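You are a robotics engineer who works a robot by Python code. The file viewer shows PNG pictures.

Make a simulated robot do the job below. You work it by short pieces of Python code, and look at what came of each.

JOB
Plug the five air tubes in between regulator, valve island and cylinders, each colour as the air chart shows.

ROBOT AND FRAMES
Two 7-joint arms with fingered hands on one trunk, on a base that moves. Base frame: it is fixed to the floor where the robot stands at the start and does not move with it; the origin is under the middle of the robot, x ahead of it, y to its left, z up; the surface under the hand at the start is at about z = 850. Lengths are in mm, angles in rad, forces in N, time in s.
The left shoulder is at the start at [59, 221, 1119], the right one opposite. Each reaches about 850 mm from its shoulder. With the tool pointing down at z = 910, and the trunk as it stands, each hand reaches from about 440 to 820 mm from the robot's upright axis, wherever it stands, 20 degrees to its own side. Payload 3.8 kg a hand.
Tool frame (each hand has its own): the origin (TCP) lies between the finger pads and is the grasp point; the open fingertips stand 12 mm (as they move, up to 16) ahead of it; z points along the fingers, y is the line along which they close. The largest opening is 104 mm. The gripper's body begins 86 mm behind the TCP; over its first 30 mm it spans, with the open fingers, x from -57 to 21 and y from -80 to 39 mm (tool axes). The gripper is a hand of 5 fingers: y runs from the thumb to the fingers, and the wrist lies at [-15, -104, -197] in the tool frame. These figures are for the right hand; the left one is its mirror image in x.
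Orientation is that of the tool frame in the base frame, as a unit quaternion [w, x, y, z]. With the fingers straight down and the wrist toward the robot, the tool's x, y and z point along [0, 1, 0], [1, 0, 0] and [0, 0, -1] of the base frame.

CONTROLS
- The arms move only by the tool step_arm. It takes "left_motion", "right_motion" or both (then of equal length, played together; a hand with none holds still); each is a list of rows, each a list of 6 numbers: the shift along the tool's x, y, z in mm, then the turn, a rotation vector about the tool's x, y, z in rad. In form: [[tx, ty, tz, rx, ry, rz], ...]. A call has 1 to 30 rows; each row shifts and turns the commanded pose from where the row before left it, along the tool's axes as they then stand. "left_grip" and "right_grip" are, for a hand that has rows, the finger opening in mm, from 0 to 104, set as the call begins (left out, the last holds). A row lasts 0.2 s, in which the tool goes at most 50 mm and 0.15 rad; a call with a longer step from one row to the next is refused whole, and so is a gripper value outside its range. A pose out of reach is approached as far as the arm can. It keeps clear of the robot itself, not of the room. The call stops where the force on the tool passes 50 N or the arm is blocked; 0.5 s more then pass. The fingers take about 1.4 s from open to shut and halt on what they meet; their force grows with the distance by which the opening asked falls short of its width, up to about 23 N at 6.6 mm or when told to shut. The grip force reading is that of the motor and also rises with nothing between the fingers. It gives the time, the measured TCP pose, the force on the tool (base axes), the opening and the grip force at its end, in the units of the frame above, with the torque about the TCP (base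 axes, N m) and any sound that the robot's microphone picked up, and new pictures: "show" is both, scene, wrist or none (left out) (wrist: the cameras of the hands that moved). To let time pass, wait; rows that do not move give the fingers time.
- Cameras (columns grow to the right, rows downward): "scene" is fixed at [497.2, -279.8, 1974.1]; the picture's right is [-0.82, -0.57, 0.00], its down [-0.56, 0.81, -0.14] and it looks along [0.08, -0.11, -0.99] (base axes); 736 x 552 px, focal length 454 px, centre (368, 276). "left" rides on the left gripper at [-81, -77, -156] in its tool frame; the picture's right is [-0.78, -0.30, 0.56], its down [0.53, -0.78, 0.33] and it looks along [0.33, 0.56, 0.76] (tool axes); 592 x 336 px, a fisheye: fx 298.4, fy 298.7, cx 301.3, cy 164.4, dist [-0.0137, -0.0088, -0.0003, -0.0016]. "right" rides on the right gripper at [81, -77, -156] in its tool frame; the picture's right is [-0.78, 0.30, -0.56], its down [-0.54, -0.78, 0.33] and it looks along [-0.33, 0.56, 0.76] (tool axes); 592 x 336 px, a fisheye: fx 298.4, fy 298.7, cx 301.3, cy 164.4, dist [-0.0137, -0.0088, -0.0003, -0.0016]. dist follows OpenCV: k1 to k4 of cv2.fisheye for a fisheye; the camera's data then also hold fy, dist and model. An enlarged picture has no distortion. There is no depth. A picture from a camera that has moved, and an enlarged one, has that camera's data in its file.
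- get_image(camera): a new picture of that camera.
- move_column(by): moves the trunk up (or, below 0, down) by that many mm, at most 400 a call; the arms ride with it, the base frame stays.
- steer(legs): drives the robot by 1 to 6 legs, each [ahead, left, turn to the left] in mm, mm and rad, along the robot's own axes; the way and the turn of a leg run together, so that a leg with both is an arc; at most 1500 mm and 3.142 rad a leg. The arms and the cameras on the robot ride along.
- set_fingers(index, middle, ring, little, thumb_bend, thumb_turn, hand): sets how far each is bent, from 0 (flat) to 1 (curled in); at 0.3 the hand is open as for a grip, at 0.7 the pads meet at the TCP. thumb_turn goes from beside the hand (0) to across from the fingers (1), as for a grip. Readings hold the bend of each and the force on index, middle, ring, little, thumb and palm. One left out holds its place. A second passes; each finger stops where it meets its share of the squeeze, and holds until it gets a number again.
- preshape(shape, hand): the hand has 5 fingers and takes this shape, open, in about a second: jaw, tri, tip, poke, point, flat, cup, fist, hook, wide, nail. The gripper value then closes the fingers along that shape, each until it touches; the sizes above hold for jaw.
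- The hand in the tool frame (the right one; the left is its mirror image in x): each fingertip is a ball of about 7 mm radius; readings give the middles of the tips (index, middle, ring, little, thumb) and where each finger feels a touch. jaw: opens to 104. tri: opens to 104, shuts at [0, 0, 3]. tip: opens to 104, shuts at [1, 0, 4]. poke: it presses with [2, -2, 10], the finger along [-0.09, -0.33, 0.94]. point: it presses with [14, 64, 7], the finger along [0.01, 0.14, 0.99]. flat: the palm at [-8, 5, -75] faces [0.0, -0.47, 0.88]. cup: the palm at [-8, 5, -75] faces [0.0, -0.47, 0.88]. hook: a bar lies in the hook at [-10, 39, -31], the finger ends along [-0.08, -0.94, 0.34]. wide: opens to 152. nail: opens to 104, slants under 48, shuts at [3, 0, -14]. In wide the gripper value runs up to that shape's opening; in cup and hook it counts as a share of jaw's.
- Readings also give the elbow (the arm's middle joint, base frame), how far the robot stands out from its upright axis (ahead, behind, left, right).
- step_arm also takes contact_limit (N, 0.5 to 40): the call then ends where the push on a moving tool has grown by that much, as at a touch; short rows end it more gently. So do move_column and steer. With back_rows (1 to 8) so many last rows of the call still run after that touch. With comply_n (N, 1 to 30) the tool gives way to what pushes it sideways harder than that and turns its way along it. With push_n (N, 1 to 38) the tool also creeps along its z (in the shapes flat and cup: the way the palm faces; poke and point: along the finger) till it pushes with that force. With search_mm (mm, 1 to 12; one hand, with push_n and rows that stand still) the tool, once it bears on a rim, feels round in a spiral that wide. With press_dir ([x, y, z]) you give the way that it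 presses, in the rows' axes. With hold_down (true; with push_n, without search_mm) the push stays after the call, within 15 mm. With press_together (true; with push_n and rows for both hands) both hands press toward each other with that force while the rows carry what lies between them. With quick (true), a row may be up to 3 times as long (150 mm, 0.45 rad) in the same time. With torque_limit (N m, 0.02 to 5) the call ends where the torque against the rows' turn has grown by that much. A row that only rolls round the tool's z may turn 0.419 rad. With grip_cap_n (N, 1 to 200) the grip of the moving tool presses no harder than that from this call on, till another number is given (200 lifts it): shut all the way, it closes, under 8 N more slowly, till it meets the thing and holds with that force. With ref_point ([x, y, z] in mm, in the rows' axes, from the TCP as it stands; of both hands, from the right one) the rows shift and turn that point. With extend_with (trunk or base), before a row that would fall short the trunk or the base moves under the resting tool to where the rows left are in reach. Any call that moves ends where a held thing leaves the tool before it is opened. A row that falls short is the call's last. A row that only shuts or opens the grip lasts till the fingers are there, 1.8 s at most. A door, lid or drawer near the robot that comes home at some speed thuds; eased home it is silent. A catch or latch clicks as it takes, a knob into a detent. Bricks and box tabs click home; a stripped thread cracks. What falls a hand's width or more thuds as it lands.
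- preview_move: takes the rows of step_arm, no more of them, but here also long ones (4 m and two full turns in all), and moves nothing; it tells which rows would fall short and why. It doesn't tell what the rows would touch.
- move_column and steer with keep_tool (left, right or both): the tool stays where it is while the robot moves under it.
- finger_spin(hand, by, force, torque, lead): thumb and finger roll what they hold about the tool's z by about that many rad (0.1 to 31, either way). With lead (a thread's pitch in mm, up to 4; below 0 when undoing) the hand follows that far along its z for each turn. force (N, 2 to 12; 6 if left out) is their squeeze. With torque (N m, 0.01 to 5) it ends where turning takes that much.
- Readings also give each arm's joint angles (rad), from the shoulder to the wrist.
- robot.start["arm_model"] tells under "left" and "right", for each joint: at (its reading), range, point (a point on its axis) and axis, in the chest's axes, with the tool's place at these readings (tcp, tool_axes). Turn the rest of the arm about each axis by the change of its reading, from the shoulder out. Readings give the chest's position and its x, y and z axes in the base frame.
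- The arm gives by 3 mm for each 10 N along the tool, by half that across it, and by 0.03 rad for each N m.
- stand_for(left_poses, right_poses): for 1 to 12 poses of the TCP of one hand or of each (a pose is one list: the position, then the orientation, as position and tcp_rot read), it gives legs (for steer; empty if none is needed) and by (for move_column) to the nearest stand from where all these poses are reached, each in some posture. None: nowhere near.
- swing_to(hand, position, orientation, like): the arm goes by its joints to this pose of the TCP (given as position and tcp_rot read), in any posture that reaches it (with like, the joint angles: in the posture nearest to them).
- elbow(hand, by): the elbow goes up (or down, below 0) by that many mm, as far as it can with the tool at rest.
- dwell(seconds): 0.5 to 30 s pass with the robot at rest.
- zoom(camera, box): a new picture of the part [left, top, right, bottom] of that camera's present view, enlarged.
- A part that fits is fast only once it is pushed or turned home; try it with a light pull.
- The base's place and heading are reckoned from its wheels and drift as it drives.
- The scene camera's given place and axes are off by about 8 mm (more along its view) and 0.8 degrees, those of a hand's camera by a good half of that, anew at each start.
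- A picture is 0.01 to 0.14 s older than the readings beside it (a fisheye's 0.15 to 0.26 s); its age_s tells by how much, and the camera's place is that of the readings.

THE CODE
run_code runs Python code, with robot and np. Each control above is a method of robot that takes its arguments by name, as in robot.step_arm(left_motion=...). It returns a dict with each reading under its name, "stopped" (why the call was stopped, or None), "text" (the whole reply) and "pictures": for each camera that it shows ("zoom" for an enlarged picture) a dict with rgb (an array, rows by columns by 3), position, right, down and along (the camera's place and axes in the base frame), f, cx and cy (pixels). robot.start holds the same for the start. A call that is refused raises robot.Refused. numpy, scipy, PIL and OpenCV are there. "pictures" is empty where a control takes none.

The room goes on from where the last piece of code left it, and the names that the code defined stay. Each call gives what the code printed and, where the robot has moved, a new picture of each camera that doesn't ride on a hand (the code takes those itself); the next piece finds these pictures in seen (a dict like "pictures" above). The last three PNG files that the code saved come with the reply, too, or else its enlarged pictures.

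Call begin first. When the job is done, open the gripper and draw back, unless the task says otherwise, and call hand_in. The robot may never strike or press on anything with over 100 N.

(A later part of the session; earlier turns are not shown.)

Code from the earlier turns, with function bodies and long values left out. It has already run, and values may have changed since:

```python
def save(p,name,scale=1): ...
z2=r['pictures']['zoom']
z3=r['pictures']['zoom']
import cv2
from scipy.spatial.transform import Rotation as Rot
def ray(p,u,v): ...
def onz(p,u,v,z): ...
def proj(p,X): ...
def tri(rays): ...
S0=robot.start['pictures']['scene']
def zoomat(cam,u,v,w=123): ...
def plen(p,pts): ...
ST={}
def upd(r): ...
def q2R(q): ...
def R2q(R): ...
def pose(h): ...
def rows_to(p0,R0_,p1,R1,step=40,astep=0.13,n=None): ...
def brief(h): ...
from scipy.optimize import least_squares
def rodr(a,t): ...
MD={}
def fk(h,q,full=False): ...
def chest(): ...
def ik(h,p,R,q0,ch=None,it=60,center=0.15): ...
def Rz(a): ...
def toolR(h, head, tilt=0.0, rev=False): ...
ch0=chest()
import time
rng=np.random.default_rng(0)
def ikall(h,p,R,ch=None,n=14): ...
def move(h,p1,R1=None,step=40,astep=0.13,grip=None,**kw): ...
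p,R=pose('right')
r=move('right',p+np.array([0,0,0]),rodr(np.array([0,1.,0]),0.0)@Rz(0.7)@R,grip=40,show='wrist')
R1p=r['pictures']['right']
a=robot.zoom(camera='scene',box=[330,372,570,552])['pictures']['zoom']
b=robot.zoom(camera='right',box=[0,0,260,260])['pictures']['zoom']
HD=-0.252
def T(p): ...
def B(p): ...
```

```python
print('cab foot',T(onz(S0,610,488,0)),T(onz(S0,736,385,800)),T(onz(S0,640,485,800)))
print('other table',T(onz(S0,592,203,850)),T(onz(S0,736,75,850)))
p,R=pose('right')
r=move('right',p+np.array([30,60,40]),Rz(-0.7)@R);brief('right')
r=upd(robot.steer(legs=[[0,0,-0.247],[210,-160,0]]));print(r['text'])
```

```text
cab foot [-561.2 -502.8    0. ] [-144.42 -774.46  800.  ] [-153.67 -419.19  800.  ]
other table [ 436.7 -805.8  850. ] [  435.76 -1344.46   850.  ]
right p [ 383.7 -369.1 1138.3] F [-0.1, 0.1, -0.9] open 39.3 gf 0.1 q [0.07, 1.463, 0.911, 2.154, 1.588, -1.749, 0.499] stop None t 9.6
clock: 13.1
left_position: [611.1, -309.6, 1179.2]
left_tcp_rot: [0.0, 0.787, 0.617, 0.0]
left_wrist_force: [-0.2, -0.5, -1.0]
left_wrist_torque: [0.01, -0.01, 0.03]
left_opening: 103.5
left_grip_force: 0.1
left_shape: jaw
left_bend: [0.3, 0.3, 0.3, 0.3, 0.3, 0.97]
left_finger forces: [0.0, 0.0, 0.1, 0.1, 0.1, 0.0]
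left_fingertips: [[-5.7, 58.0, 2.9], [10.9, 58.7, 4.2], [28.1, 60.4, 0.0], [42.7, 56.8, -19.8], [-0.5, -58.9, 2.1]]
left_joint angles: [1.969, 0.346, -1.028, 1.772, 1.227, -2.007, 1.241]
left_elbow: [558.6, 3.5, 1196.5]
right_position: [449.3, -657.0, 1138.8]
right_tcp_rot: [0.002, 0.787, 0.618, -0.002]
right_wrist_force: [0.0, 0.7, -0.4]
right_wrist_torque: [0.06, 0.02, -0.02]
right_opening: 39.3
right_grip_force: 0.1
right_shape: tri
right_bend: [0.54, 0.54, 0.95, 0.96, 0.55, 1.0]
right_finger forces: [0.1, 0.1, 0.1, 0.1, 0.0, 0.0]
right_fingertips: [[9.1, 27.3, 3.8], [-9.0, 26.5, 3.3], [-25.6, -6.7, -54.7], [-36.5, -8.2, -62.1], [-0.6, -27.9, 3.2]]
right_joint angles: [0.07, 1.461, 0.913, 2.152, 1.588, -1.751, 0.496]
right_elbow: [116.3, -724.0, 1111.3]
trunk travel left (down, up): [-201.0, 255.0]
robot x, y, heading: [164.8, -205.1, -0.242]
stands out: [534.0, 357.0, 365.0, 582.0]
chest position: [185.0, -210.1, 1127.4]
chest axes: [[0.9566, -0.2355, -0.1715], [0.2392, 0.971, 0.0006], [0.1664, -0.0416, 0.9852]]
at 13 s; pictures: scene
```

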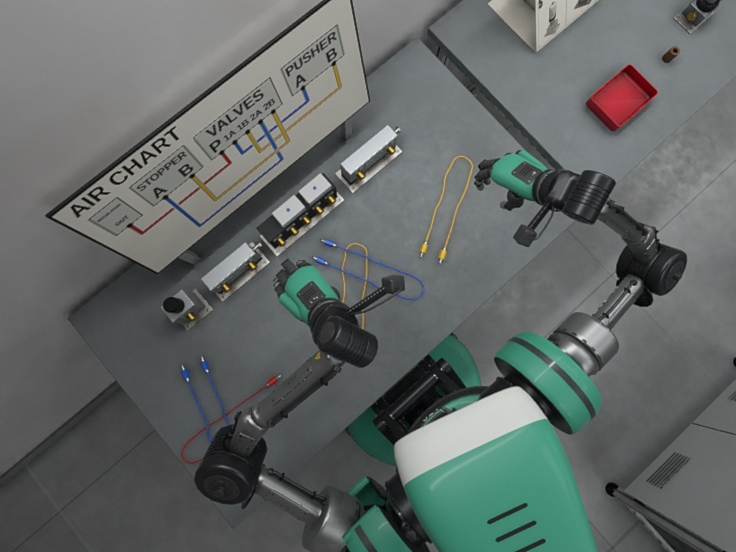

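```python
from scipy import ndimage as ndi
PORT={'OUT':[861,135,890],'SA':[861,29,890],'SB':[861,-51,890],'P':[861,-142,885],'1A':[861,-182,885],'1B':[861,-222,885],'2A':[861,-262,885],'2B':[861,-302,885],'PA':[861,-398,890],'PB':[861,-498,890]}
PORT={k:B(np.array(v,float)+[0,-10,0]) for k,v in PORT.items()}
def img(cam): return robot.get_image(camera=cam)['pictures'][cam]
def zoomsq(cam,u,v,w=100):
    W,H=(736,552) if cam=='scene' else (592,336)
    hh=w*0.75 if cam=='scene' else w
    l=min(max(u-w/2,0),W-w);t=min(max(v-hh/2,0),H-hh)
    return robot.zoom(camera=cam,box=[int(round(l)),int(round(t)),int(round(l+w)),int(round(t+hh))])['pictures']['zoom']
def holes(p):
    hsv=cv2.cvtColor(cv2.GaussianBlur(p['rgb'],(0,0),0.8),cv2.COLOR_RGB2HSV)
    m=(hsv[...,0]>12)&(hsv[...,0]<32)&(hsv[...,1]>95)&(hsv[...,2]>25)
    f=ndi.binary_fill_holes(m)&~m
    lab,n=ndi.label(f);out=[]
    for i in range(1,n+1):
        ys,xs=np.nonzero(lab==i)
        if len(xs)<40 or len(xs)>9000: continue
        C=np.cov(np.c_[xs,ys].T);ev=np.linalg.eigvalsh(C)
        fill=len(xs)/(4*np.pi*np.sqrt(ev[0]*ev[1]))
        if fill>0.93 and ev[0]/ev[1]>0.04: out.append((xs.mean(),ys.mean(),4*np.sqrt(ev[1]),4*np.sqrt(ev[0])))
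    return out
t0=time.time()
pl=img('left');pr=img('right')
save(np.vstack([pl['rgb'],pr['rgb']]),'z1.png',1.3)
uv=proj(pl,PORT['1B']);z=zoomsq('left',*uv);print(uv,holes(z),[proj(z,PORT[k]) for k in('1A','1B','2A')]);save(z,'z2.png');print(time.time()-t0)
```

```text
[403.06 127.73] [(np.float64(521.7061403508771), np.float64(166.58552631578948), np.float64(35.29469036356761), np.float64(16.48097105288046)), (np.float64(399.9811320754717), np.float64(242.9316037735849), np.float64(33.70377992384855), np.float64(16.05584275554827)), (np.float64(285.36479591836735), np.float64(314.7576530612245), np.float64(31.940684344482637), np.float64(15.668555416942112)), (np.float64(177.1312849162011), np.float64(382.6927374301676), np.float64(29.98653466560622), np.float64(15.239346681013467)), (np.float64(74.63414634146342), np.float64(446.984756097561), np.float64(28.658593297480113), np.float64(14.621665708098945))] [array([161.96, 378.46]), array([266.49, 312.14]), array([377.02, 242.03])]
6.521130800247192
at 13 s; pictures: z1.png, z2.png
```

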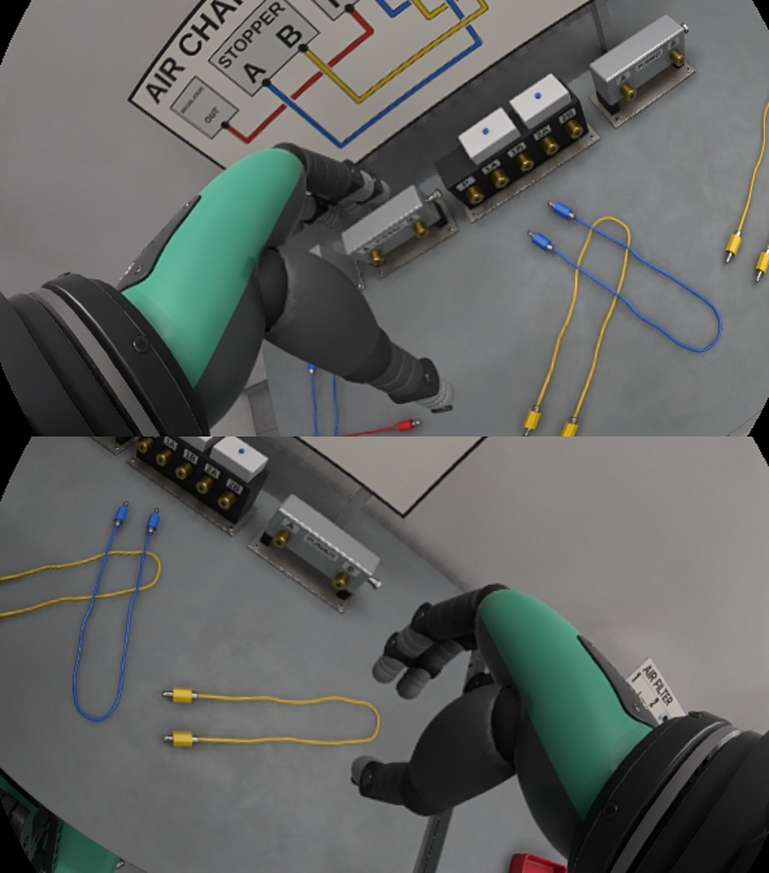

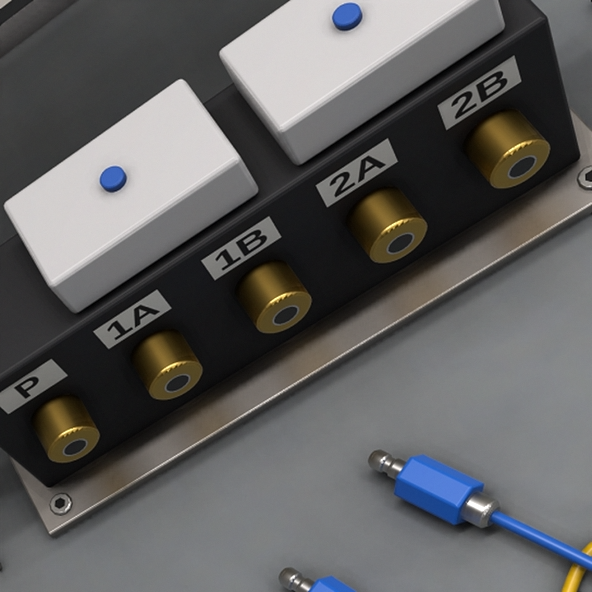

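```python
OBS=[]
GROUPS=[['OUT'],['SA'],['SB'],['P','1A','1B','2A','2B'],['PA'],['PB']]
def camgeo(p): return {k:v for k,v in p.items() if k!='rgb'}
def collect(h,groups=None,tol=18,verbose=True):
    p=img(h);found=[]
    for g in groups or [['OUT','SA'],['SB'],['P','1A','1B'],['2A','2B'],['PA'],['PB']]:
        X=np.mean([PORT[k] for k in g],0);uv=proj(p,X)
        if not(15<uv[0]<577 and 8<uv[1]<328):continue
        if uv[1]>95 and ((h=='right' and uv[0]>365) or (h=='left' and uv[0]<235)):continue
        uvs=np.array([proj(p,PORT[k]) for k in g]);w=max(100,np.ptp(uvs,axis=0).max()+50)
        z=zoomsq(h,*uv,w=min(w,200));hs=holes(z)
        for k in PORT:
            if k in found or (PORT[k]-z['position'])@z['along']<50: continue
            e=proj(z,PORT[k]);dist=np.linalg.norm(PORT[k]-z['position'])
            for (x,y,a1,a2) in hs:
                o,d=ray(z,x,y)
                if np.linalg.norm(np.cross(PORT[k]-o,d))<tol and 5.5<a1*dist/z['f']<11:
                    OBS.append(dict(h=h,k=k,cam=camgeo(p),d=d,dia=a1*dist/z['f'],pose=pose(h)));found.append(k);break
    if verbose:print(h,found)
    return p
def swing(h,p,R,like):
    q,e,mg,el=ik(h,np.array(p,float),R,like);print('ik',q,'err %.1f mg %.2f'%(e,mg),T(el))
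    r=upd(robot.swing_to(hand=h,position=[float(x) for x in p],orientation=R2q(R),like=[float(x) for x in q]));brief(h);return r
collect('left');collect('right')
r=upd(robot.preshape(shape='tip',hand='left'));r=upd(robot.preshape(shape='tip',hand='right'))
move('left',B([640,60,1100]),toolR('left',HD-np.pi/2,0),grip=40);brief('left');print(ST['left_elbow'])
swing('right',B([640,-480,1060]),toolR('right',HD+np.pi/2,0),[1.6,0.8,-1.2,1.6,1.3,-1.7,1.0]);print(ST['right_elbow'])
pl=collect('left');pr=collect('right')
save(np.vstack([pl['rgb'],pr['rgb']]),'z1.png',1.3)
```

```text
left ['SA', 'SB', 'P', '1A']
right ['PB']
left p [ 634.8  -99.6 1099.4] F [0.3, 0.7, -0.4] open 39.9 gf 0.0 q [1.833, 1.227, -1.093, 2.267, 1.414, -1.648, 0.984] stop None t 17.0
[455.1, 228.2, 1157.5]
ik [ 1.52  1.64 -0.93  2.27  1.47 -1.37  0.66] err 0.0 mg 0.24 [ 278.75 -669.85 1147.75]
right p [ 500.2 -624.9 1058.8] F [-0.3, -0.4, 0.6] open 101.9 gf 0.1 q [1.203, 1.662, -0.595, 2.262, 1.497, -1.367, 0.661] stop None t 20.2
[100.8, -714.3, 1147.6]
left ['OUT', 'SA']
right ['PA', 'PB']
at 20 s; pictures: scene, z1.png
```

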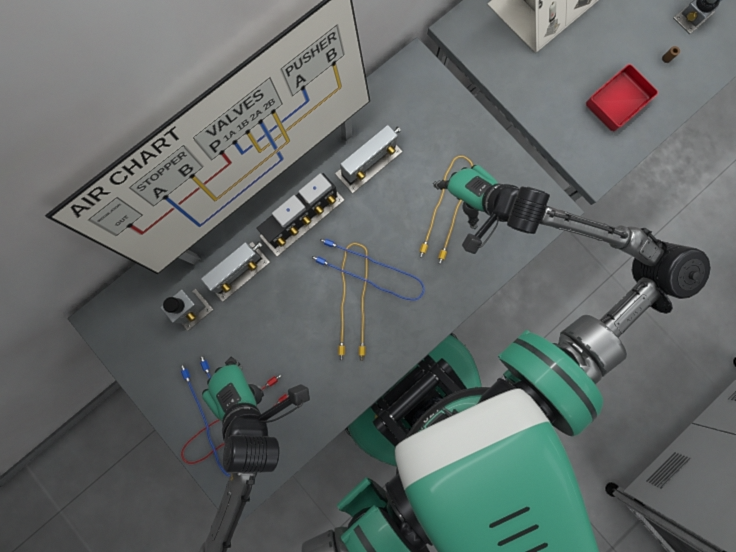

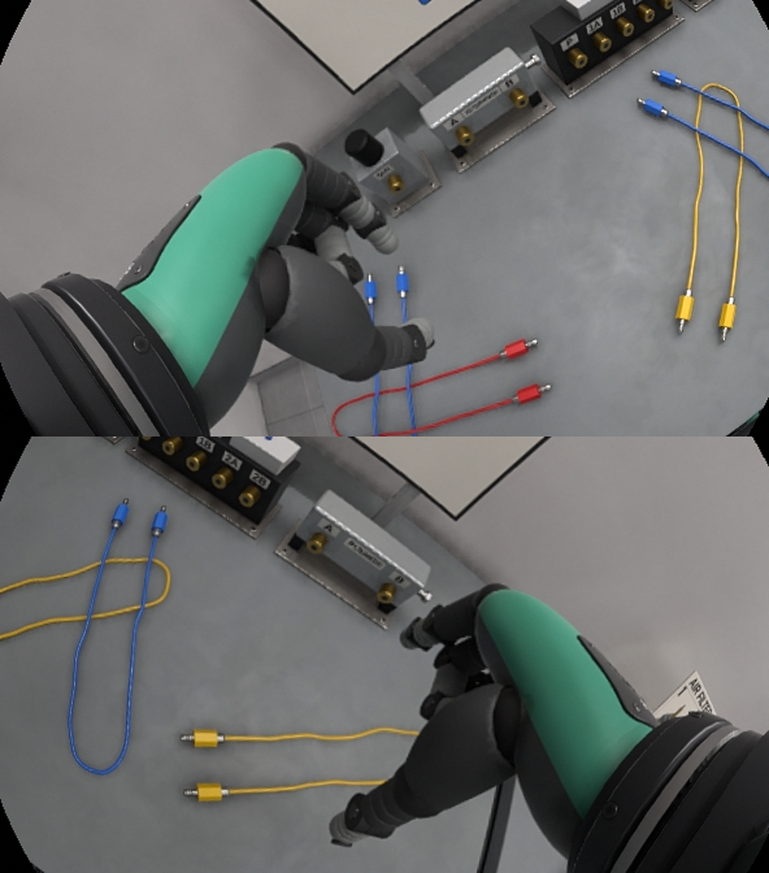

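```python
for o in OBS:
    d=o['d'];c=o['cam']['position'];k=o['k'];n=B([1,0,0]);X=c+d*((861-c@n)/(d@n));print(o['h'],k,'%.1f'%o['dia'],T(X))
uv=proj(pl,PORT['SB']);z=zoomsq('left',*uv,w=130);print(uv,np.array(holes(z)));save(z,'z1.png')
uv=proj(pr,PORT['2B']);z=zoomsq('right',*uv,w=130);print(uv,np.array(holes(z)));save(z,'z2.png')
```

```text
left SA 10.0 [861.    23.21 877.66]
left SB 9.8 [861.   -59.73 877.04]
left P 10.4 [ 861.   -153.34  876.72]
left 1A 10.8 [ 861.   -194.87  876.76]
right PB 9.9 [ 861.   -512.8   879.71]
left OUT 9.8 [861.   124.33 880.94]
left SA 10.5 [861.    15.06 880.94]
right PA 10.7 [ 861.   -410.7   882.69]
right PB 9.5 [ 861.   -512.87  883.73]
[396.98  78.38] [[486.26 190.99  31.57  15.65]
 [269.53 344.11  25.99  15.19]
 [101.89 462.49  23.38  14.11]]
[189.32  47.46] [[ 39.16  61.52  36.87  16.71]
 [150.01 143.18  33.35  16.64]
 [252.55 218.81  30.61  16.43]
 [347.58 289.09  27.68  15.82]
 [547.83 436.79  23.1   14.71]]
at 20 s; pictures: z1.png, z2.png
```

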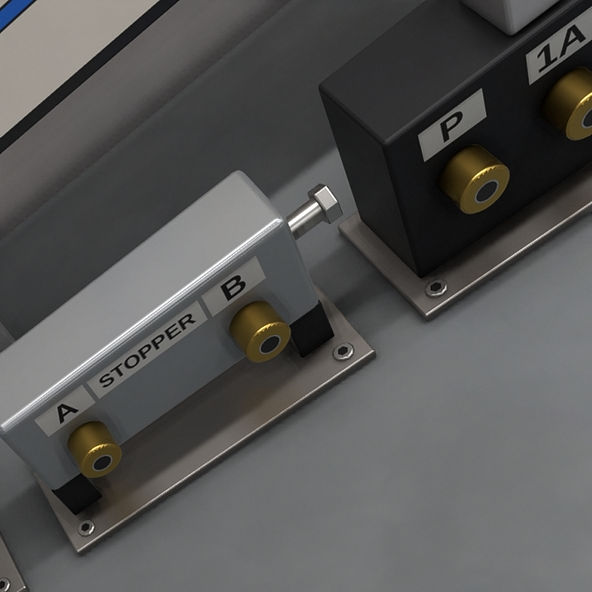

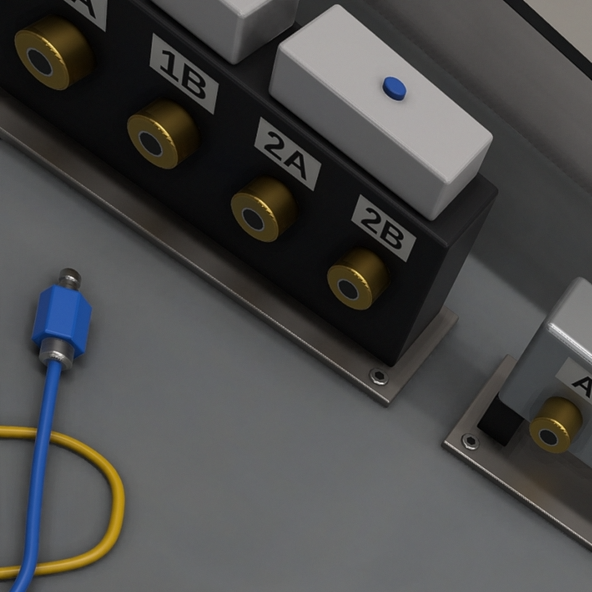

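```python
def collect(h,groups=None,tol=16,verbose=True):
    p=img(h);found=[]
    for g in groups or [['OUT'],['SA','SB'],['P','1A','1B','2A','2B'],['PA','PB']]:
        g=[k for k in g if (lambda uv:10<uv[0]<582 and 5<uv[1]<331 and not(uv[1]>110 and ((h=='right' and uv[0]>365) or (h=='left' and uv[0]<235))))(proj(p,PORT[k])) and k not in found]
        if not g: continue
        uvs=np.array([proj(p,PORT[k]) for k in g]);uv=(uvs.max(0)+uvs.min(0))/2;w=max(100,np.ptp(uvs,axis=0).max()+45)
        z=zoomsq(h,*uv,w=min(w,220));hs=holes(z)
        for k in PORT:
            if k in found or (PORT[k]-z['position'])@z['along']<50: continue
            dist=np.linalg.norm(PORT[k]-z['position'])
            for (x,y,a1,a2) in hs:
                o,d=ray(z,x,y);cs=d@z['along']
                if np.linalg.norm(np.cross(PORT[k]-o,d))<tol and 5.5<a1*dist/z['f']*cs**1.5<11:
                    OBS.append(dict(h=h,k=k,cam=camgeo(p),d=d,dia=a1*dist/z['f']*cs**1.5,pose=pose(h)));found.append(k);break
    if verbose:print(h,found)
    return p
for k in PORT: PORT[k]=PORT[k]+[0,0,-6]
def hand_R(h,head,pitch=0,tilt=0):
    # head: hand heading in table frame (0 = wrist toward robot), pitch: fingers lean forward (u)
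    s=1 if h=='right' else -1
    return rodr(B([0,1,0]),-pitch)@toolR(h,HD+head+s*np.pi/2,tilt)
collect('left');collect('right')
for P_,hd,pt in [([700,-430,990],0.3,0.45),([720,-330,980],-0.35,0.5),([700,-480,1040],0.6,0.3)]:
    move('right',B(P_),hand_R('right',hd,pt),grip=40);brief('right');print(T(ST['right_elbow']));robot.dwell(seconds=0.5);collect('right')
```

```text
left ['OUT', 'SA', 'SB']
right ['2A', '2B', 'PA', 'PB']
right p [ 570.  -590.7  991.1] F [-0.5, 0.0, 0.2] open 36.7 gf 0.0 q [1.059, 1.749, -0.916, 2.428, 0.785, -0.635, 0.857] stop None t 21.8
[ 261.98 -668.18 1154.6 ]
right ['P', '1A', '1B', '2A', '2B', 'PA', 'PB']
right p [ 615.8 -496.5  981.7] F [-0.4, 0.6, -0.2] open 37.9 gf 0.0 q [1.119, 1.016, -1.019, 2.436, 0.232, -1.646, 1.527] stop None t 23.8
[ 426.41 -608.19 1030.8 ]
right ['1A', '2A', '2B']
right p [ 558.3 -640.6 1037.3] F [0.3, 0.2, 0.3] open 37.9 gf 0.0 q [1.162, 1.744, -0.791, 2.129, 1.765, -0.787, -0.215] stop None t 26.5
[ 262.47 -668.47 1157.  ]
right ['P', '1A', '1B', '2A', '2B', 'PA', 'PB']
at 27 s; pictures: scene, 074_zoom.png, 078_zoom.png, 079_zoom.png
```

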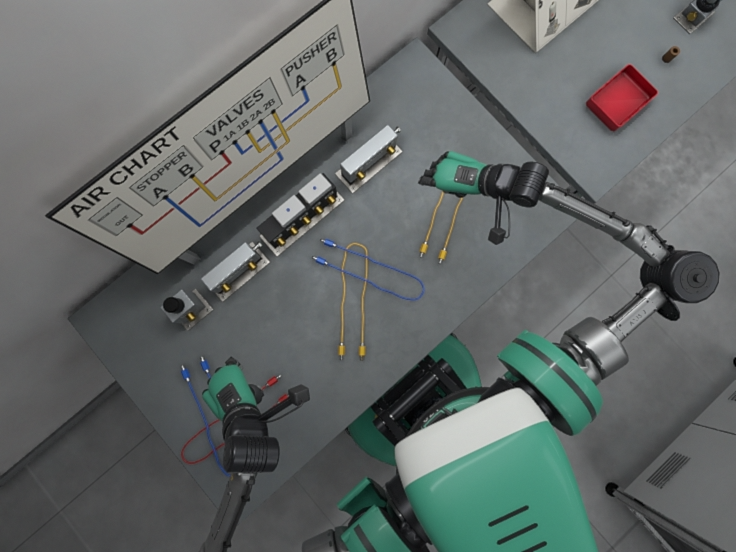

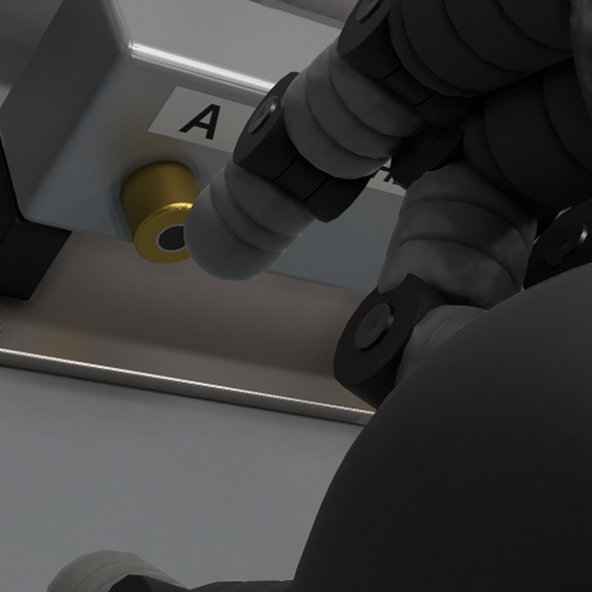

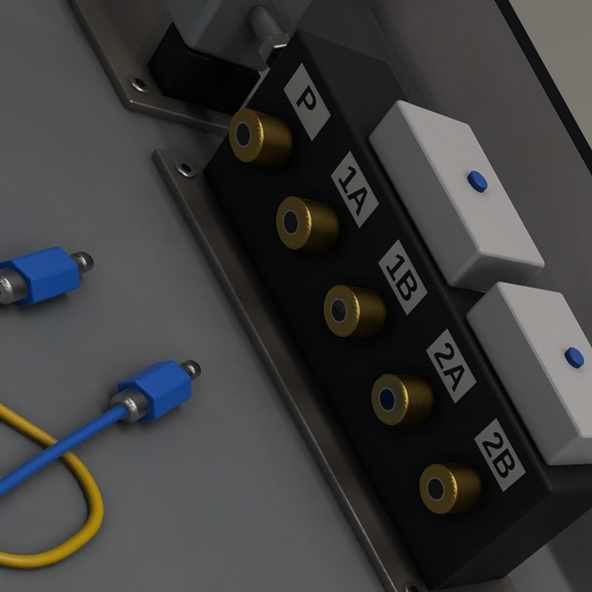

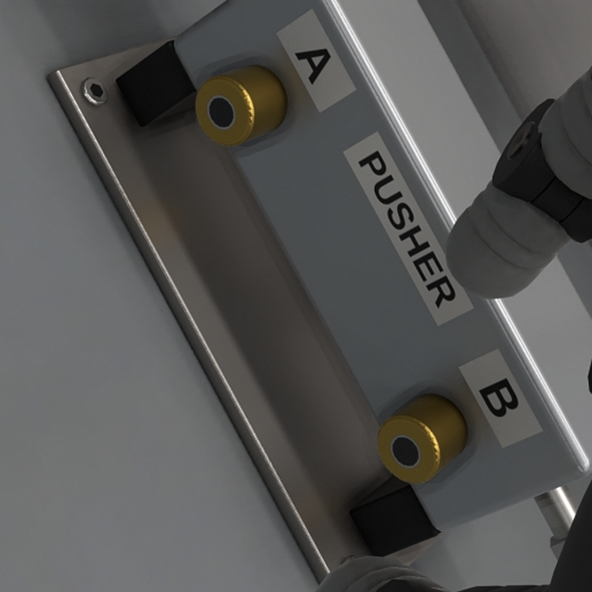

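```python
def prev(h,p1,R1):
    p0,R0_=pose(h);rows=rows_to(p0,R0_,np.array(p1,float),R1,60,0.2)
    r=robot.preview_move(**{h+'_motion':rows});return r
def info(h):
    p,R=pose(h);print(h,'T',T(p),'F',T(ST[h+'_wrist_force']),'op',ST[h+'_opening'],'gf',ST[h+'_grip_force'],'q',np.array(ST[h+'_joint angles']),'el',T(ST[h+'_elbow']),ST.get('stopped') or '')
print(prev('right',B([700,-330,980]),toolR('right',HD,0.45)))
for P_,R_ in [([700,-300,1000],hand_R('right',0.2,0.5)),([720,-380,960],hand_R('right',-0.8,0.4))]:
    move('right',B(P_),R_,grip=40);info('right');robot.dwell(seconds=0.5);pr=collect('right')
save(pr,'z1.png',1.3)
```

```text
{'stopped': None, 'text': 'every row is in reach\nright fingertips at the last pose, as now bent (base frame): [[590.0, -521.0, 978.0], [569.0, -484.0, 1020.0], [552.0, -476.0, 1020.0], [540.0, -472.0, 1021.0], [604.0, -468.0, 978.0]]', 'every row is in reach': '', 'right fingertips at the last pose, as now bent (base frame)': [[590.0, -521.0, 978.0], [569.0, -484.0, 1020.0], [552.0, -476.0, 1020.0], [540.0, -472.0, 1021.0], [604.0, -468.0, 978.0]], 'pictures': {}}
right T [ 699.95 -300.15 1000.6 ] F [-1.02  0.36  0.3 ] op 37.9 gf 0.1 q [ 1.09  1.15 -0.91  2.51  0.44 -1.3   1.06] el [ 397.31 -631.89 1054.8 ] 
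right ['SA', 'SB', 'P', '1A', '1B', '2A', '2B']
right T [ 718.97 -380.04  959.2 ] F [-0.41 -0.    0.3 ] op 37.9 gf 0.0 q [ 0.99  0.93 -0.85  2.33  0.28 -1.91  1.74] el [ 424.3  -597.58 1008.2 ] 
right ['2B', 'PA', 'PB']
at 32 s; pictures: scene, z1.png
```

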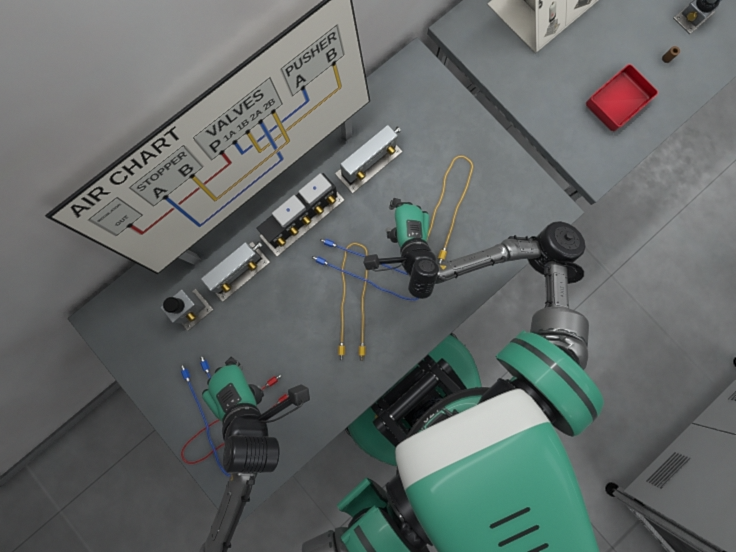

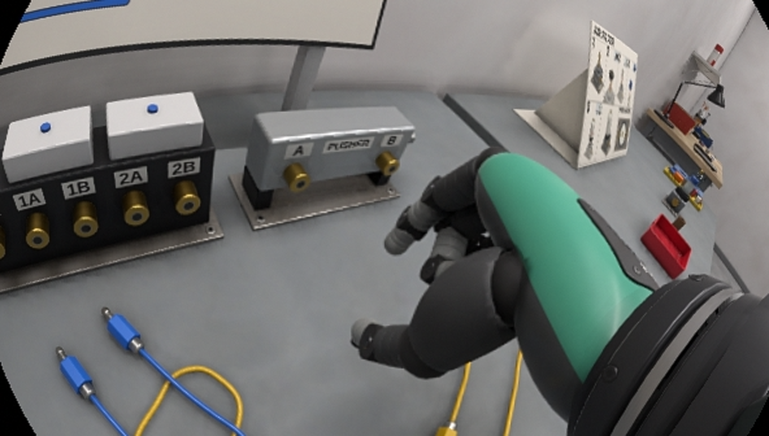

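```python
move('right',B([770,-330,960]),toolR('right',HD,0.45),grip=40);info('right');robot.dwell(seconds=0.5);pr=collect('right');save(pr,'z1.png',1.3)
sc=img('scene');save(sc,'z2.png')
move('right',B([700,-500,1040]),hand_R('right',0,0.2));info('right')
for P_,hd,pt in [([700,40,990],-0.3,0.45),([720,-40,980],0.35,0.5),([700,100,1040],-0.6,0.3),([700,-60,1000],-0.2,0.5),([720,20,970],0.8,0.4)]:
    move('left',B(P_),hand_R('left',hd,pt),grip=40);info('left');robot.dwell(seconds=0.5);pl=collect('left')
save(pl,'z3.png',1.3)
```

```text
right T [ 770.92 -328.76  961.  ] F [0.56 0.25 0.1 ] op 37.9 gf 0.1 q [ 1.78  0.63 -1.59  1.82  0.96 -2.02  2.77] el [ 528.86 -517.99 1134.9 ] 
right []
right T [ 700.66 -502.26 1040.1 ] F [ 0.02  0.32 -0.4 ] op 37.9 gf 0.2 q [ 2.04  1.65 -1.56  2.22  1.25 -1.12  0.65] el [ 277.87 -668.53 1125.7 ] 
left T [700.34  38.44 990.8 ] F [ 1.8  -0.16  0.1 ] op 40.3 gf 0.0 q [ 1.55  1.42 -1.35  2.47  0.65 -0.95  0.98] el [ 335.26  352.63 1113.8 ] 
left ['OUT', 'SA', 'SB', 'P', '1A', '1B', '2A', '2B']
left T [720.28 -42.24 979.9 ] F [-0.27  0.24  0.8 ] op 40.3 gf 0.0 q [ 1.49  0.81 -1.4   2.34  0.3  -1.76  1.73] el [ 478.18  261.59 1073.6 ] 
left ['SA', 'SB']
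left T [ 699.66  100.84 1038.9 ] F [-0.43 -0.32 -0.1 ] op 40.3 gf 0.0 q [ 1.65  1.53 -1.22  2.23  1.47 -0.9   0.1 ] el [ 302.71  356.75 1130.6 ] 
left ['OUT', 'SA', 'SB', 'P', '1A', '2B']
left T [698.57 -58.98 999.7 ] F [-0.17  0.27 -0.5 ] op 40.3 gf 0.1 q [ 1.56  1.   -1.39  2.46  0.43 -1.37  1.26] el [ 443.52  298.72 1098.6 ] 
left ['SA', 'SB', 'P', '1A', '1B', '2A', '2B', 'PA', 'PB']
left T [721.76  19.38 969.8 ] F [1.07 0.27 0.3 ] op 40.3 gf 0.1 q [ 1.4   0.84 -1.25  2.26  0.45 -1.96  1.96] el [ 473.25  265.07 1062.4 ] 
left ['OUT', 'SA', 'SB']
at 48 s; pictures: scene, z1.png, z2.png, z3.png
```

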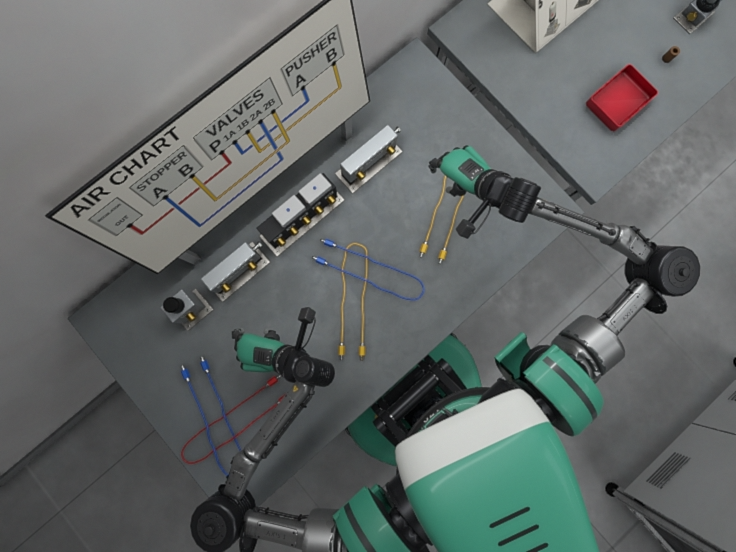

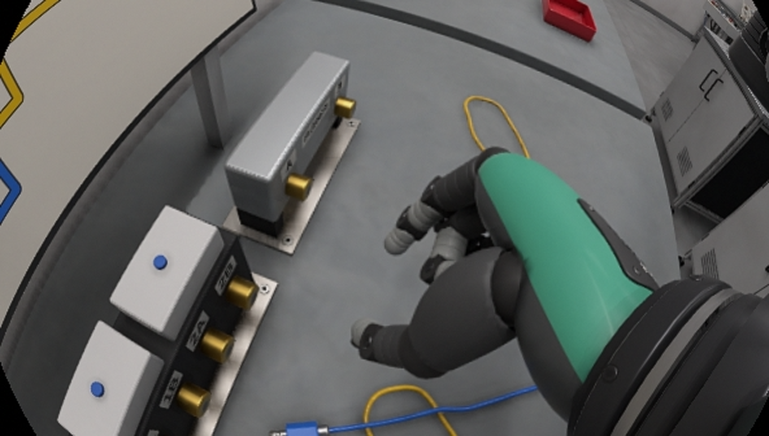

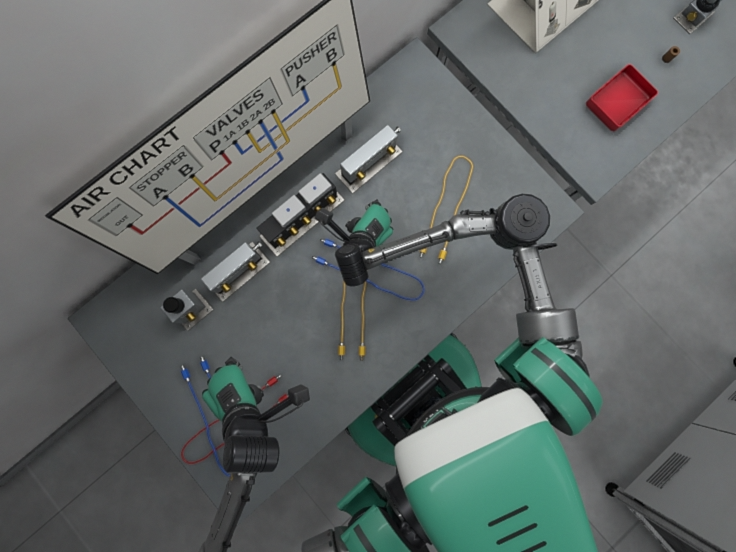

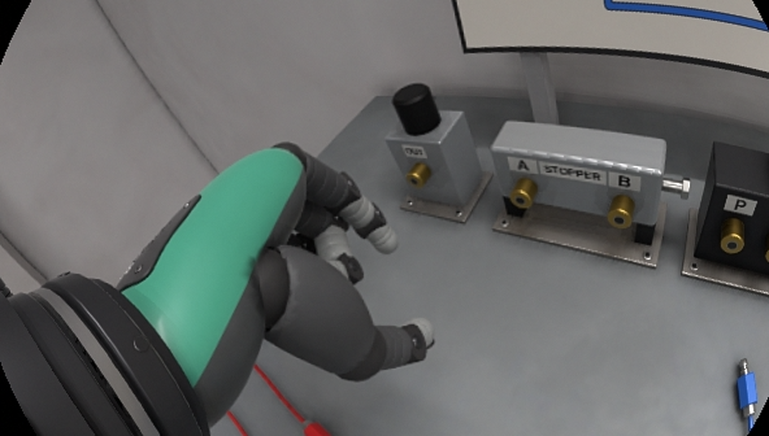

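```python
KEYS=list(PORT)
def camR(c): return np.c_[c['right'],c['down'],c['along']]
def resid(x,obs):
    out=[]
    for o in obs:
        i=0 if o['h']=='left' else 6
        Rc=camR(o['cam']);c=o['cam']['position']+Rc@x[i+3:i+6]
        d=Rc@Rot.from_rotvec(x[i:i+3]/300).as_matrix()@np.linalg.solve(Rc,o['d']);d/=np.linalg.norm(d)
        j=12+3*KEYS.index(o['k']);e=x[j:j+3]-c
        out.append(e-d*(e@d))
    return np.array(out)
x0=np.r_[np.zeros(12),np.concatenate([PORT[k] for k in KEYS])]
sol=least_squares(lambda x:np.r_[resid(x,OBS).ravel(),0.08*x[:12]],x0,loss='soft_l1',f_scale=0.6)
x=sol.x;print(x[:6],x[6:12]);res=np.linalg.norm(resid(x,OBS),axis=1);print(len(OBS),res.mean(),np.sort(res)[-10:])
for i,k in enumerate(KEYS): print(k,T(x[12+3*i:15+3*i]),sum(o['k']==k for o in OBS))
print(np.mean([o['dia'] for o in OBS]))
cov=np.linalg.inv(sol.jac.T@sol.jac)*res.mean()**2/2;print(np.sqrt(np.diag(cov))[:21])
print(res)
```

```text
[-0.19 -1.3   0.47 -1.22  0.96 -2.44] [-0.83  3.07  3.33 -2.67  1.46 -9.71]
71 0.9962923242546091 [ 1.07  1.08  1.12  1.13  1.16  1.19  1.21  1.27  1.91 27.89]
OUT [847.54 120.62 899.88] 5
SA [848.04  16.16 899.07] 9
SB [848.27 -63.58 898.57] 8
P [ 849.51 -153.47  897.35] 7
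1A [ 849.67 -193.56  897.07] 8
1B [ 850.49 -233.49  896.19] 5
2A [ 850.85 -273.99  895.86] 7
2B [ 851.61 -314.19  894.9 ] 9
PA [ 852.13 -410.44  893.92] 6
PB [ 852.61 -512.48  892.85] 7
10.055402985250259
[1.   0.84 0.73 1.63 1.69 1.15 1.22 1.71 0.74 2.4  1.85 1.44 1.68 0.73 1.97 1.01 0.54 1.42 0.96 0.56 1.34]
[ 1.08  0.72  0.13  0.18  1.19  0.39  0.5   0.47  0.52  0.36  0.45  0.58  0.48  0.39  0.48  0.59  1.27  1.07  0.93  0.33  0.46  0.37  0.25  0.36  0.5   1.16
  0.31  0.35  0.46  0.69  0.91  0.99  1.21  1.12  0.95  0.85  0.67  0.26  0.37  0.18  1.91  1.13  0.48  1.06  0.99  1.02  0.61  0.56  0.29  0.26  0.67  0.29
  0.13  0.81  0.69  0.69  1.06  1.05 27.89  0.26  0.4   0.37  0.51  0.24  0.36  0.4   0.26  0.17  0.82  0.47  0.38]
at 48 s; pictures: none, as the robot has not moved
```

```python
OBS=[o for o,r_ in zip(OBS,res) if r_<5]
for h in('left','right'):
    ob=[o for o in OBS if o['h']==h]
    s=least_squares(lambda y:np.r_[resid(y,ob).ravel(),0.05*y[:12],0.001*(y[12:]-x[12:])],x)
    y=s.x;rs=np.linalg.norm(resid(y,ob),axis=1);print(h,y[:12],rs.mean())
    for i,k in enumerate(KEYS): print(k,T(y[12+3*i:15+3*i]),sum(o['k']==k for o in ob))
# camera vs reading consistency
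for o in OBS[::8]:
    p,R=o['pose'];print(o['h'],R.T@(o['cam']['position']-p),R.T@o['cam']['along']*1000)
print(ST['chest position'],ST['chest axes'],ST['robot x, y, heading'])
```

```text
left [-3.94 -0.18  2.16 -5.74 -5.77 -5.02  0.   -0.   -0.   -0.    0.   -0.  ] 0.3911105383212837
OUT [845.79 120.71 905.41] 5
SA [846.69  16.76 903.98] 8
SB [847.29 -62.8  902.96] 7
P [ 848.02 -152.59  901.68] 4
1A [ 848.3  -192.46  901.12] 4
1B [ 851.04 -233.6   898.93] 2
2A [ 852.04 -274.48  897.96] 2
2B [ 852.94 -315.36  897.06] 2
PA [ 852.84 -411.22  896.1 ] 1
PB [ 853.59 -512.72  894.81] 1
right [  0.     0.     0.     0.     0.     0.    -0.37   2.22   2.71  -1.62   1.85 -10.29] 0.5899209494870318
OUT [847.54 120.62 899.88] 0
SA [846.41  17.78 898.56] 1
SB [847.18 -62.21 898.04] 1
P [ 849.48 -152.61  896.67] 3
1A [ 849.04 -193.31  896.97] 4
1B [ 849.16 -233.5   896.65] 3
2A [ 849.46 -273.78  896.62] 5
2B [ 850.19 -313.73  895.78] 6
PA [ 852.28 -409.96  893.64] 5
PB [ 851.95 -511.79  893.51] 6
left [ -81.4   -77.31 -156.2 ] [335.28 553.89 762.1 ]
right [  81.82  -77.55 -156.47] [-335.27  556.3   760.4 ]
right [  81.75  -77.25 -154.35] [-336.39  555.52  760.35]
right [  79.17  -76.8  -155.67] [-335.51  554.28  761.68]
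right [  82.02  -79.12 -156.09] [-335.16  554.51  761.61]
right [  80.8   -77.56 -155.53] [-331.36  556.08  762.27]
left [ -81.64  -77.16 -156.03] [335.2  554.39 761.8 ]
left [ -81.98  -75.77 -154.29] [335.37 554.43 761.79]
left [ -81.43  -78.32 -154.94] [330.51 554.91 763.46]
[183.0, -206.6, 1130.6] [[0.9574, -0.2358, -0.1668], [0.2391, 0.971, 0.0], [0.162, -0.0399, 0.986]] [164.6, -204.9, -0.242]
at 48 s; pictures: none, as the robot has not moved
```

```python
CAL={'left':x[:6].copy(),'right':x[6:12].copy()}
for i,k in enumerate(KEYS): PORT[k]=x[12+3*i:15+3*i].copy()
def cal(p,h,base=None):
    # corrected copy of a picture's camera data; base: the unzoomed picture's axes
    c=CAL[h];Rc=camR(base if base is not None else p);Q=Rc@Rot.from_rotvec(c[:3]/300).as_matrix()@np.linalg.inv(Rc)
    q=dict(p);q['position']=np.array(p['position'])+Rc@c[3:6]
    for k in('right','down','along'):q[k]=Q@np.array(p[k])
    return q
CAL['scene']=np.zeros(6)
# scene calibration from hand-picked port face centres
SP=[('OUT',z2,178,486),('SA',z2,320,368),('SB',z2,427,279),('P',z2,546,180),('1A',z3,189,464),('1B',z3,240,420),('2A',z3,291,378),('2B',z3,343,334),('PA',z3,462,236),('PB',z3,585,133)]
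def sres(c):
    CAL['scene']=c;out=[]
    for k,p,u,v in SP:
        o,d=ray(cal(p,'scene'),u,v);e=PORT[k]-o;out.append(e-d*(e@d))
    return np.r_[np.ravel(out),c[:3]/4*0.5,c[3:]/np.array([8,8,14])*0.5]
s=least_squares(sres,np.zeros(6));CAL['scene']=s.x;print(s.x,np.abs(s.fun[:30]).max())
def look(h,X,w=100):
    p=img(h) if h!='scene' else S0
    uv=proj(cal(p,h),X);z=zoomsq(h,*uv,w=w);return cal(z,h,p)
HUE={'y':(16,32),'b':(100,120),'r':(-10,8)}
def cmask(p,c):
    hsv=cv2.cvtColor(cv2.GaussianBlur(p['rgb'],(0,0),0.7),cv2.COLOR_RGB2HSV).astype(int);lo,hi=HUE[c]
    return (((hsv[...,0]-lo)%180)<=(hi-lo))&(hsv[...,1]>120)&(hsv[...,2]>35)
def hexhull(p,c,X):
    m=cmask(p,c);sc=p['f']/((X-p['position'])@p['along']);k=max(3,int(5.5*sc))|1
    mo=cv2.morphologyEx(m.astype(np.uint8),cv2.MORPH_OPEN,cv2.getStructuringElement(cv2.MORPH_ELLIPSE,(k,k)))
    lab,n=ndi.label(mo);uv=proj(p,X)
    cs=ndi.center_of_mass(mo,lab,range(1,n+1));i=np.argmin([np.hypot(b-uv[0],a-uv[1]) for a,b in cs])+1
    grow=cv2.dilate((lab==i).astype(np.uint8),cv2.getStructuringElement(cv2.MORPH_ELLIPSE,(int(3*sc)|1,)*2))>0
    ys,xs=np.nonzero(m&grow);return cv2.convexHull(np.c_[xs,ys].astype(np.float32))[:,0]
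DIM=dict(L=24.,R=8.1)
def axis(hd,pt): return np.array([np.cos(hd)*np.cos(pt),np.sin(hd)*np.cos(pt),np.sin(pt)])
def hexv(c,hd,pt,ro,L,R):
    a=axis(hd,pt);s=np.array([-np.sin(hd),np.cos(hd),0]);u=np.cross(a,s);t=ro+np.arange(6)*np.pi/3
    ring=R*(np.outer(np.cos(t),s)+np.outer(np.sin(t),u));return np.vstack([c+a*L/2+ring,c-a*L/2+ring])
def projn(p,X):
    q=(np.atleast_2d(X)-p['position'])@camR(p);return np.c_[p['cx']+p['f']*q[:,0]/q[:,2],p['cy']+p['f']*q[:,1]/q[:,2]]
DIRS=np.c_[np.cos(np.arange(48)*np.pi/24),np.sin(np.arange(48)*np.pi/24)]
def silres(p,hull,V):
    sc=p['f']/((V.mean(0)-p['position'])@p['along'])
    return ((projn(p,V)@DIRS.T).max(0)-(hull@DIRS.T).max(0)-0.4)/sc
def draw(p,c,hd,pt,ro=0,extra=[]):
    im=p['rgb'].copy();V=projn(p,hexv(c,hd,pt,ro,DIM['L'],DIM['R']))
    cv2.polylines(im,[np.round(cv2.convexHull(V.astype(np.float32))*8).astype(np.int32)],True,(0,255,0),1,cv2.LINE_AA,3)
    for X in [c+axis(hd,pt)*26,c-axis(hd,pt)*20]+list(extra):
        u,v=projn(p,X)[0];cv2.drawMarker(im,(int(round(u)),int(round(v))),(255,0,255),cv2.MARKER_CROSS,9,1)
    return im
def hcat(ims):
    H=max(i.shape[0] for i in ims);return np.hstack([np.pad(i,((0,H-i.shape[0]),(0,0),(0,0))) for i in ims])
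g=B([630,-412,857])
move('right',B([660,-470,960]),hand_R('right',0.2,0));info('right');robot.dwell(seconds=0.5)
va=look('right',g);vs=look('scene',g,70)
move('right',B([700,-380,950]),hand_R('right',-0.2,0));info('right');robot.dwell(seconds=0.5)
vb=look('right',g)
views=[va,vb];hl=[hexhull(p,'y',g) for p in views]
s=least_squares(lambda y:np.concatenate([silres(p,h_,hexv(y[:3],y[3],0,0,y[4],y[5])) for p,h_ in zip(views,hl)]),np.r_[g,HD+2.0,24,8])
y=s.x;print(T(y[:3]),y[3]-HD,y[4:],np.abs(s.fun).mean())
save(hcat([draw(p,y[:3],y[3],0) for p in[va,vb,vs]]),'z1.png')
```

```text
[ 2.33  5.3  -0.5  -4.85  6.95 -4.78] 1.008049675280688
right T [ 659.68 -468.62  960.7 ] F [ 0.34 -0.12  0.6 ] op 37.9 gf 0.1 q [ 1.91  1.66 -1.62  2.26  1.36 -1.09  0.47] el [ 275.44 -667.92 1121.6 ] 
right T [ 699.13 -381.22  949.4 ] F [-1.    0.26 -0.2 ] op 37.9 gf 0.0 q [ 1.91  1.22 -1.69  2.25  1.03 -1.37  1.29] el [ 399.23 -636.97 1146.6 ] 
[ 620.35 -413.91  853.18] 2.0749514851811437 [21.87  8.05] 0.6550817363868742
at 52 s; pictures: scene, z1.png
```

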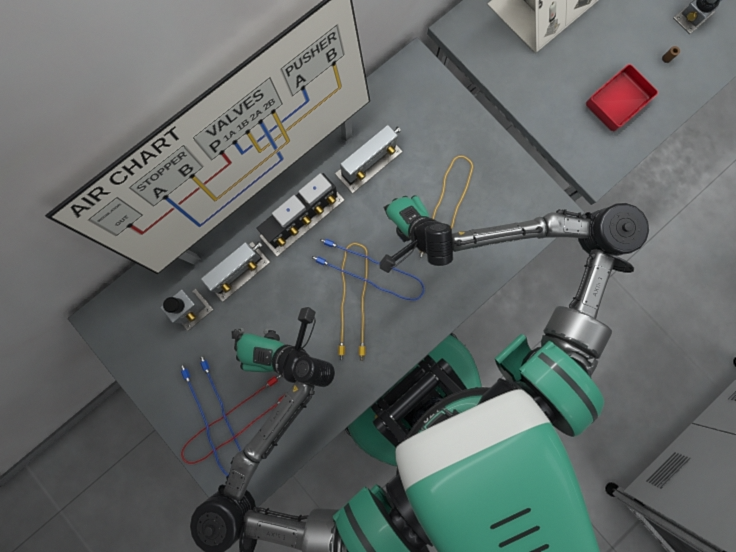

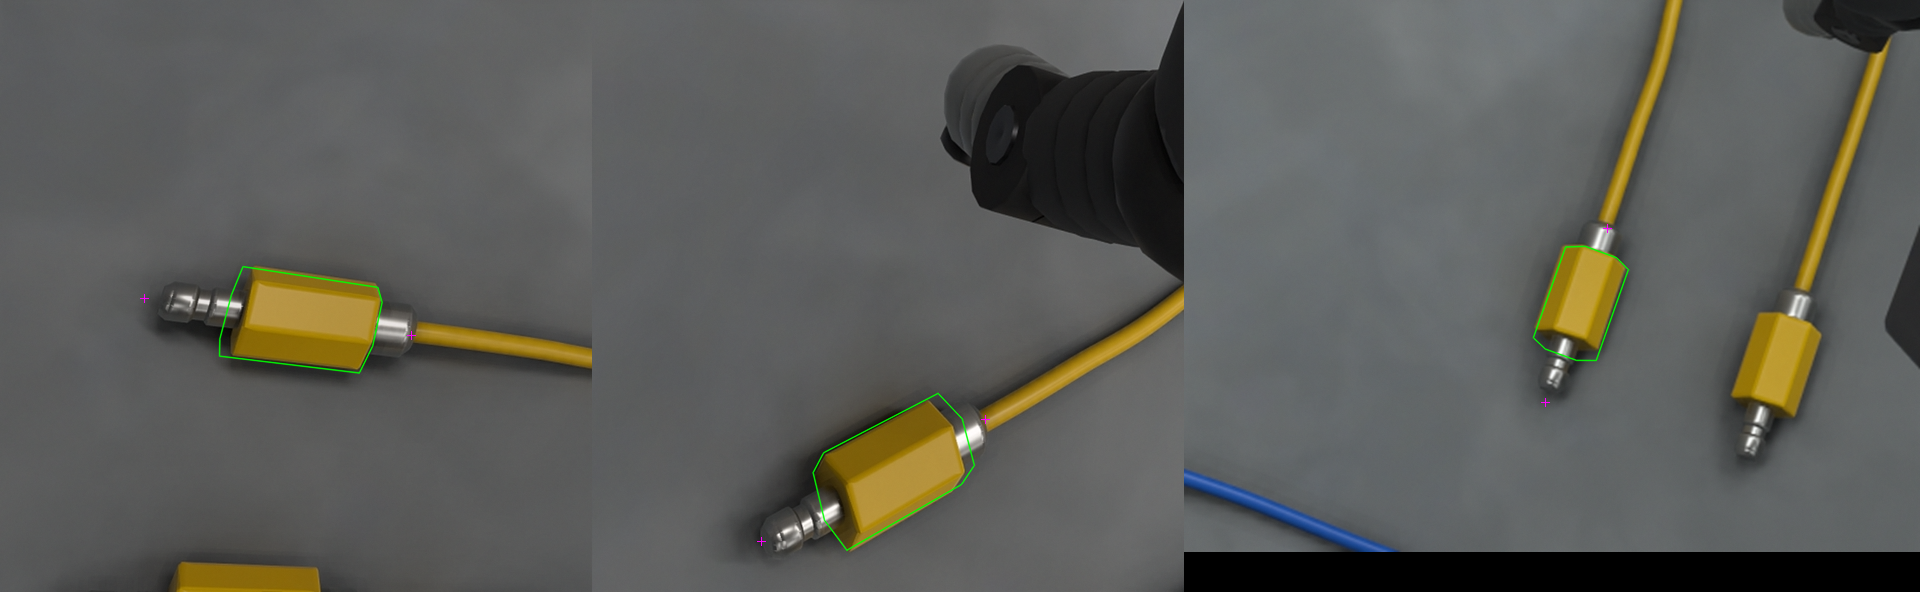

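```python
DIM['L']=22.;DIM['R']=8.05
TIPL=25.
def fitflat(views,c,g,hd,z=None):
    hl=[hexhull(p,c,g) for p in views]
    f=lambda y:np.concatenate([silres(p,h_,hexv(np.r_[y[:2],y[2] if z is None else z],y[3],0,0,22,8.05)) for p,h_ in zip(views,hl)]+[[1e-3*(y[2]-g[2])]])
    s=least_squares(f,np.r_[g,hd]);y=s.x
    if z is not None:y[2]=z
    print('fit',T(y[:3]),'hd %.3f'%(y[3]-HD),'res %.2f'%np.abs(s.fun).mean());return y[:3],y[3]
def goto(h,p,R=None,tol=0.5,n=2,**kw):
    if R is None:R=pose(h)[1]
    r=move(h,p,R,**kw)
    for i in range(n):
        if r['stopped']:break
        r=upd(robot.dwell(seconds=0.5));p0,R0_=pose(h)
        if np.linalg.norm(p0-p)<tol and np.linalg.norm(Rot.from_matrix(R0_.T@R).as_rotvec())<0.008:break
        r=move(h,p,R)
    return r
def PC(h): return np.array([0.5 if h=='right' else -0.5,0,3.5])
c3,hd3=y[:3].copy(),y[3]
Rg=toolR('right',hd3,0.45)
print(prev('right',c3+[0,0,40]-Rg@PC('right'),Rg)['text'][:200])
goto('right',c3+[0,0,40]-Rg@PC('right'),Rg,grip=28);info('right');print(ST['right_fingertips'])
v1=look('right',c3,130);cc,hh=fitflat([v1],'y',c3,hd3,z=853.5)
p,R=pose('right');tips=[p+R@np.array(t) for t in ST['right_fingertips']]
save(hcat([draw(v1,cc,hh,0,extra=[tips[0],tips[4]]),img('right')['rgb']]),'z1.png')
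```

```text
every row is in reach
right fingertips at the last pose, as now bent (base frame): [[524.0, -549.0, 893.0], [502.0, -586.0, 935.0], [504.0, -604.0, 935.0], [506.0, -616.0, 936.0], [471.0, -563.0, 894.
right T [ 621.48 -416.91  896.3 ] F [-0.61  0.77  1.5 ] op 29.1 gf 0.2 q [ 1.77  1.67 -1.77  2.11  2.02 -0.82 -0.15] el [ 275.62 -669.83 1118.3 ] 
[[-0.8, 21.2, 4.4], [-8.8, -3.8, -46.6], [-24.5, -6.8, -54.5], [-36.7, -7.5, -61.0], [-0.8, -21.4, 3.5]]
fit [ 621.58 -414.54  853.5 ] hd 2.130 res 0.62
at 55 s; pictures: scene, z1.png
```

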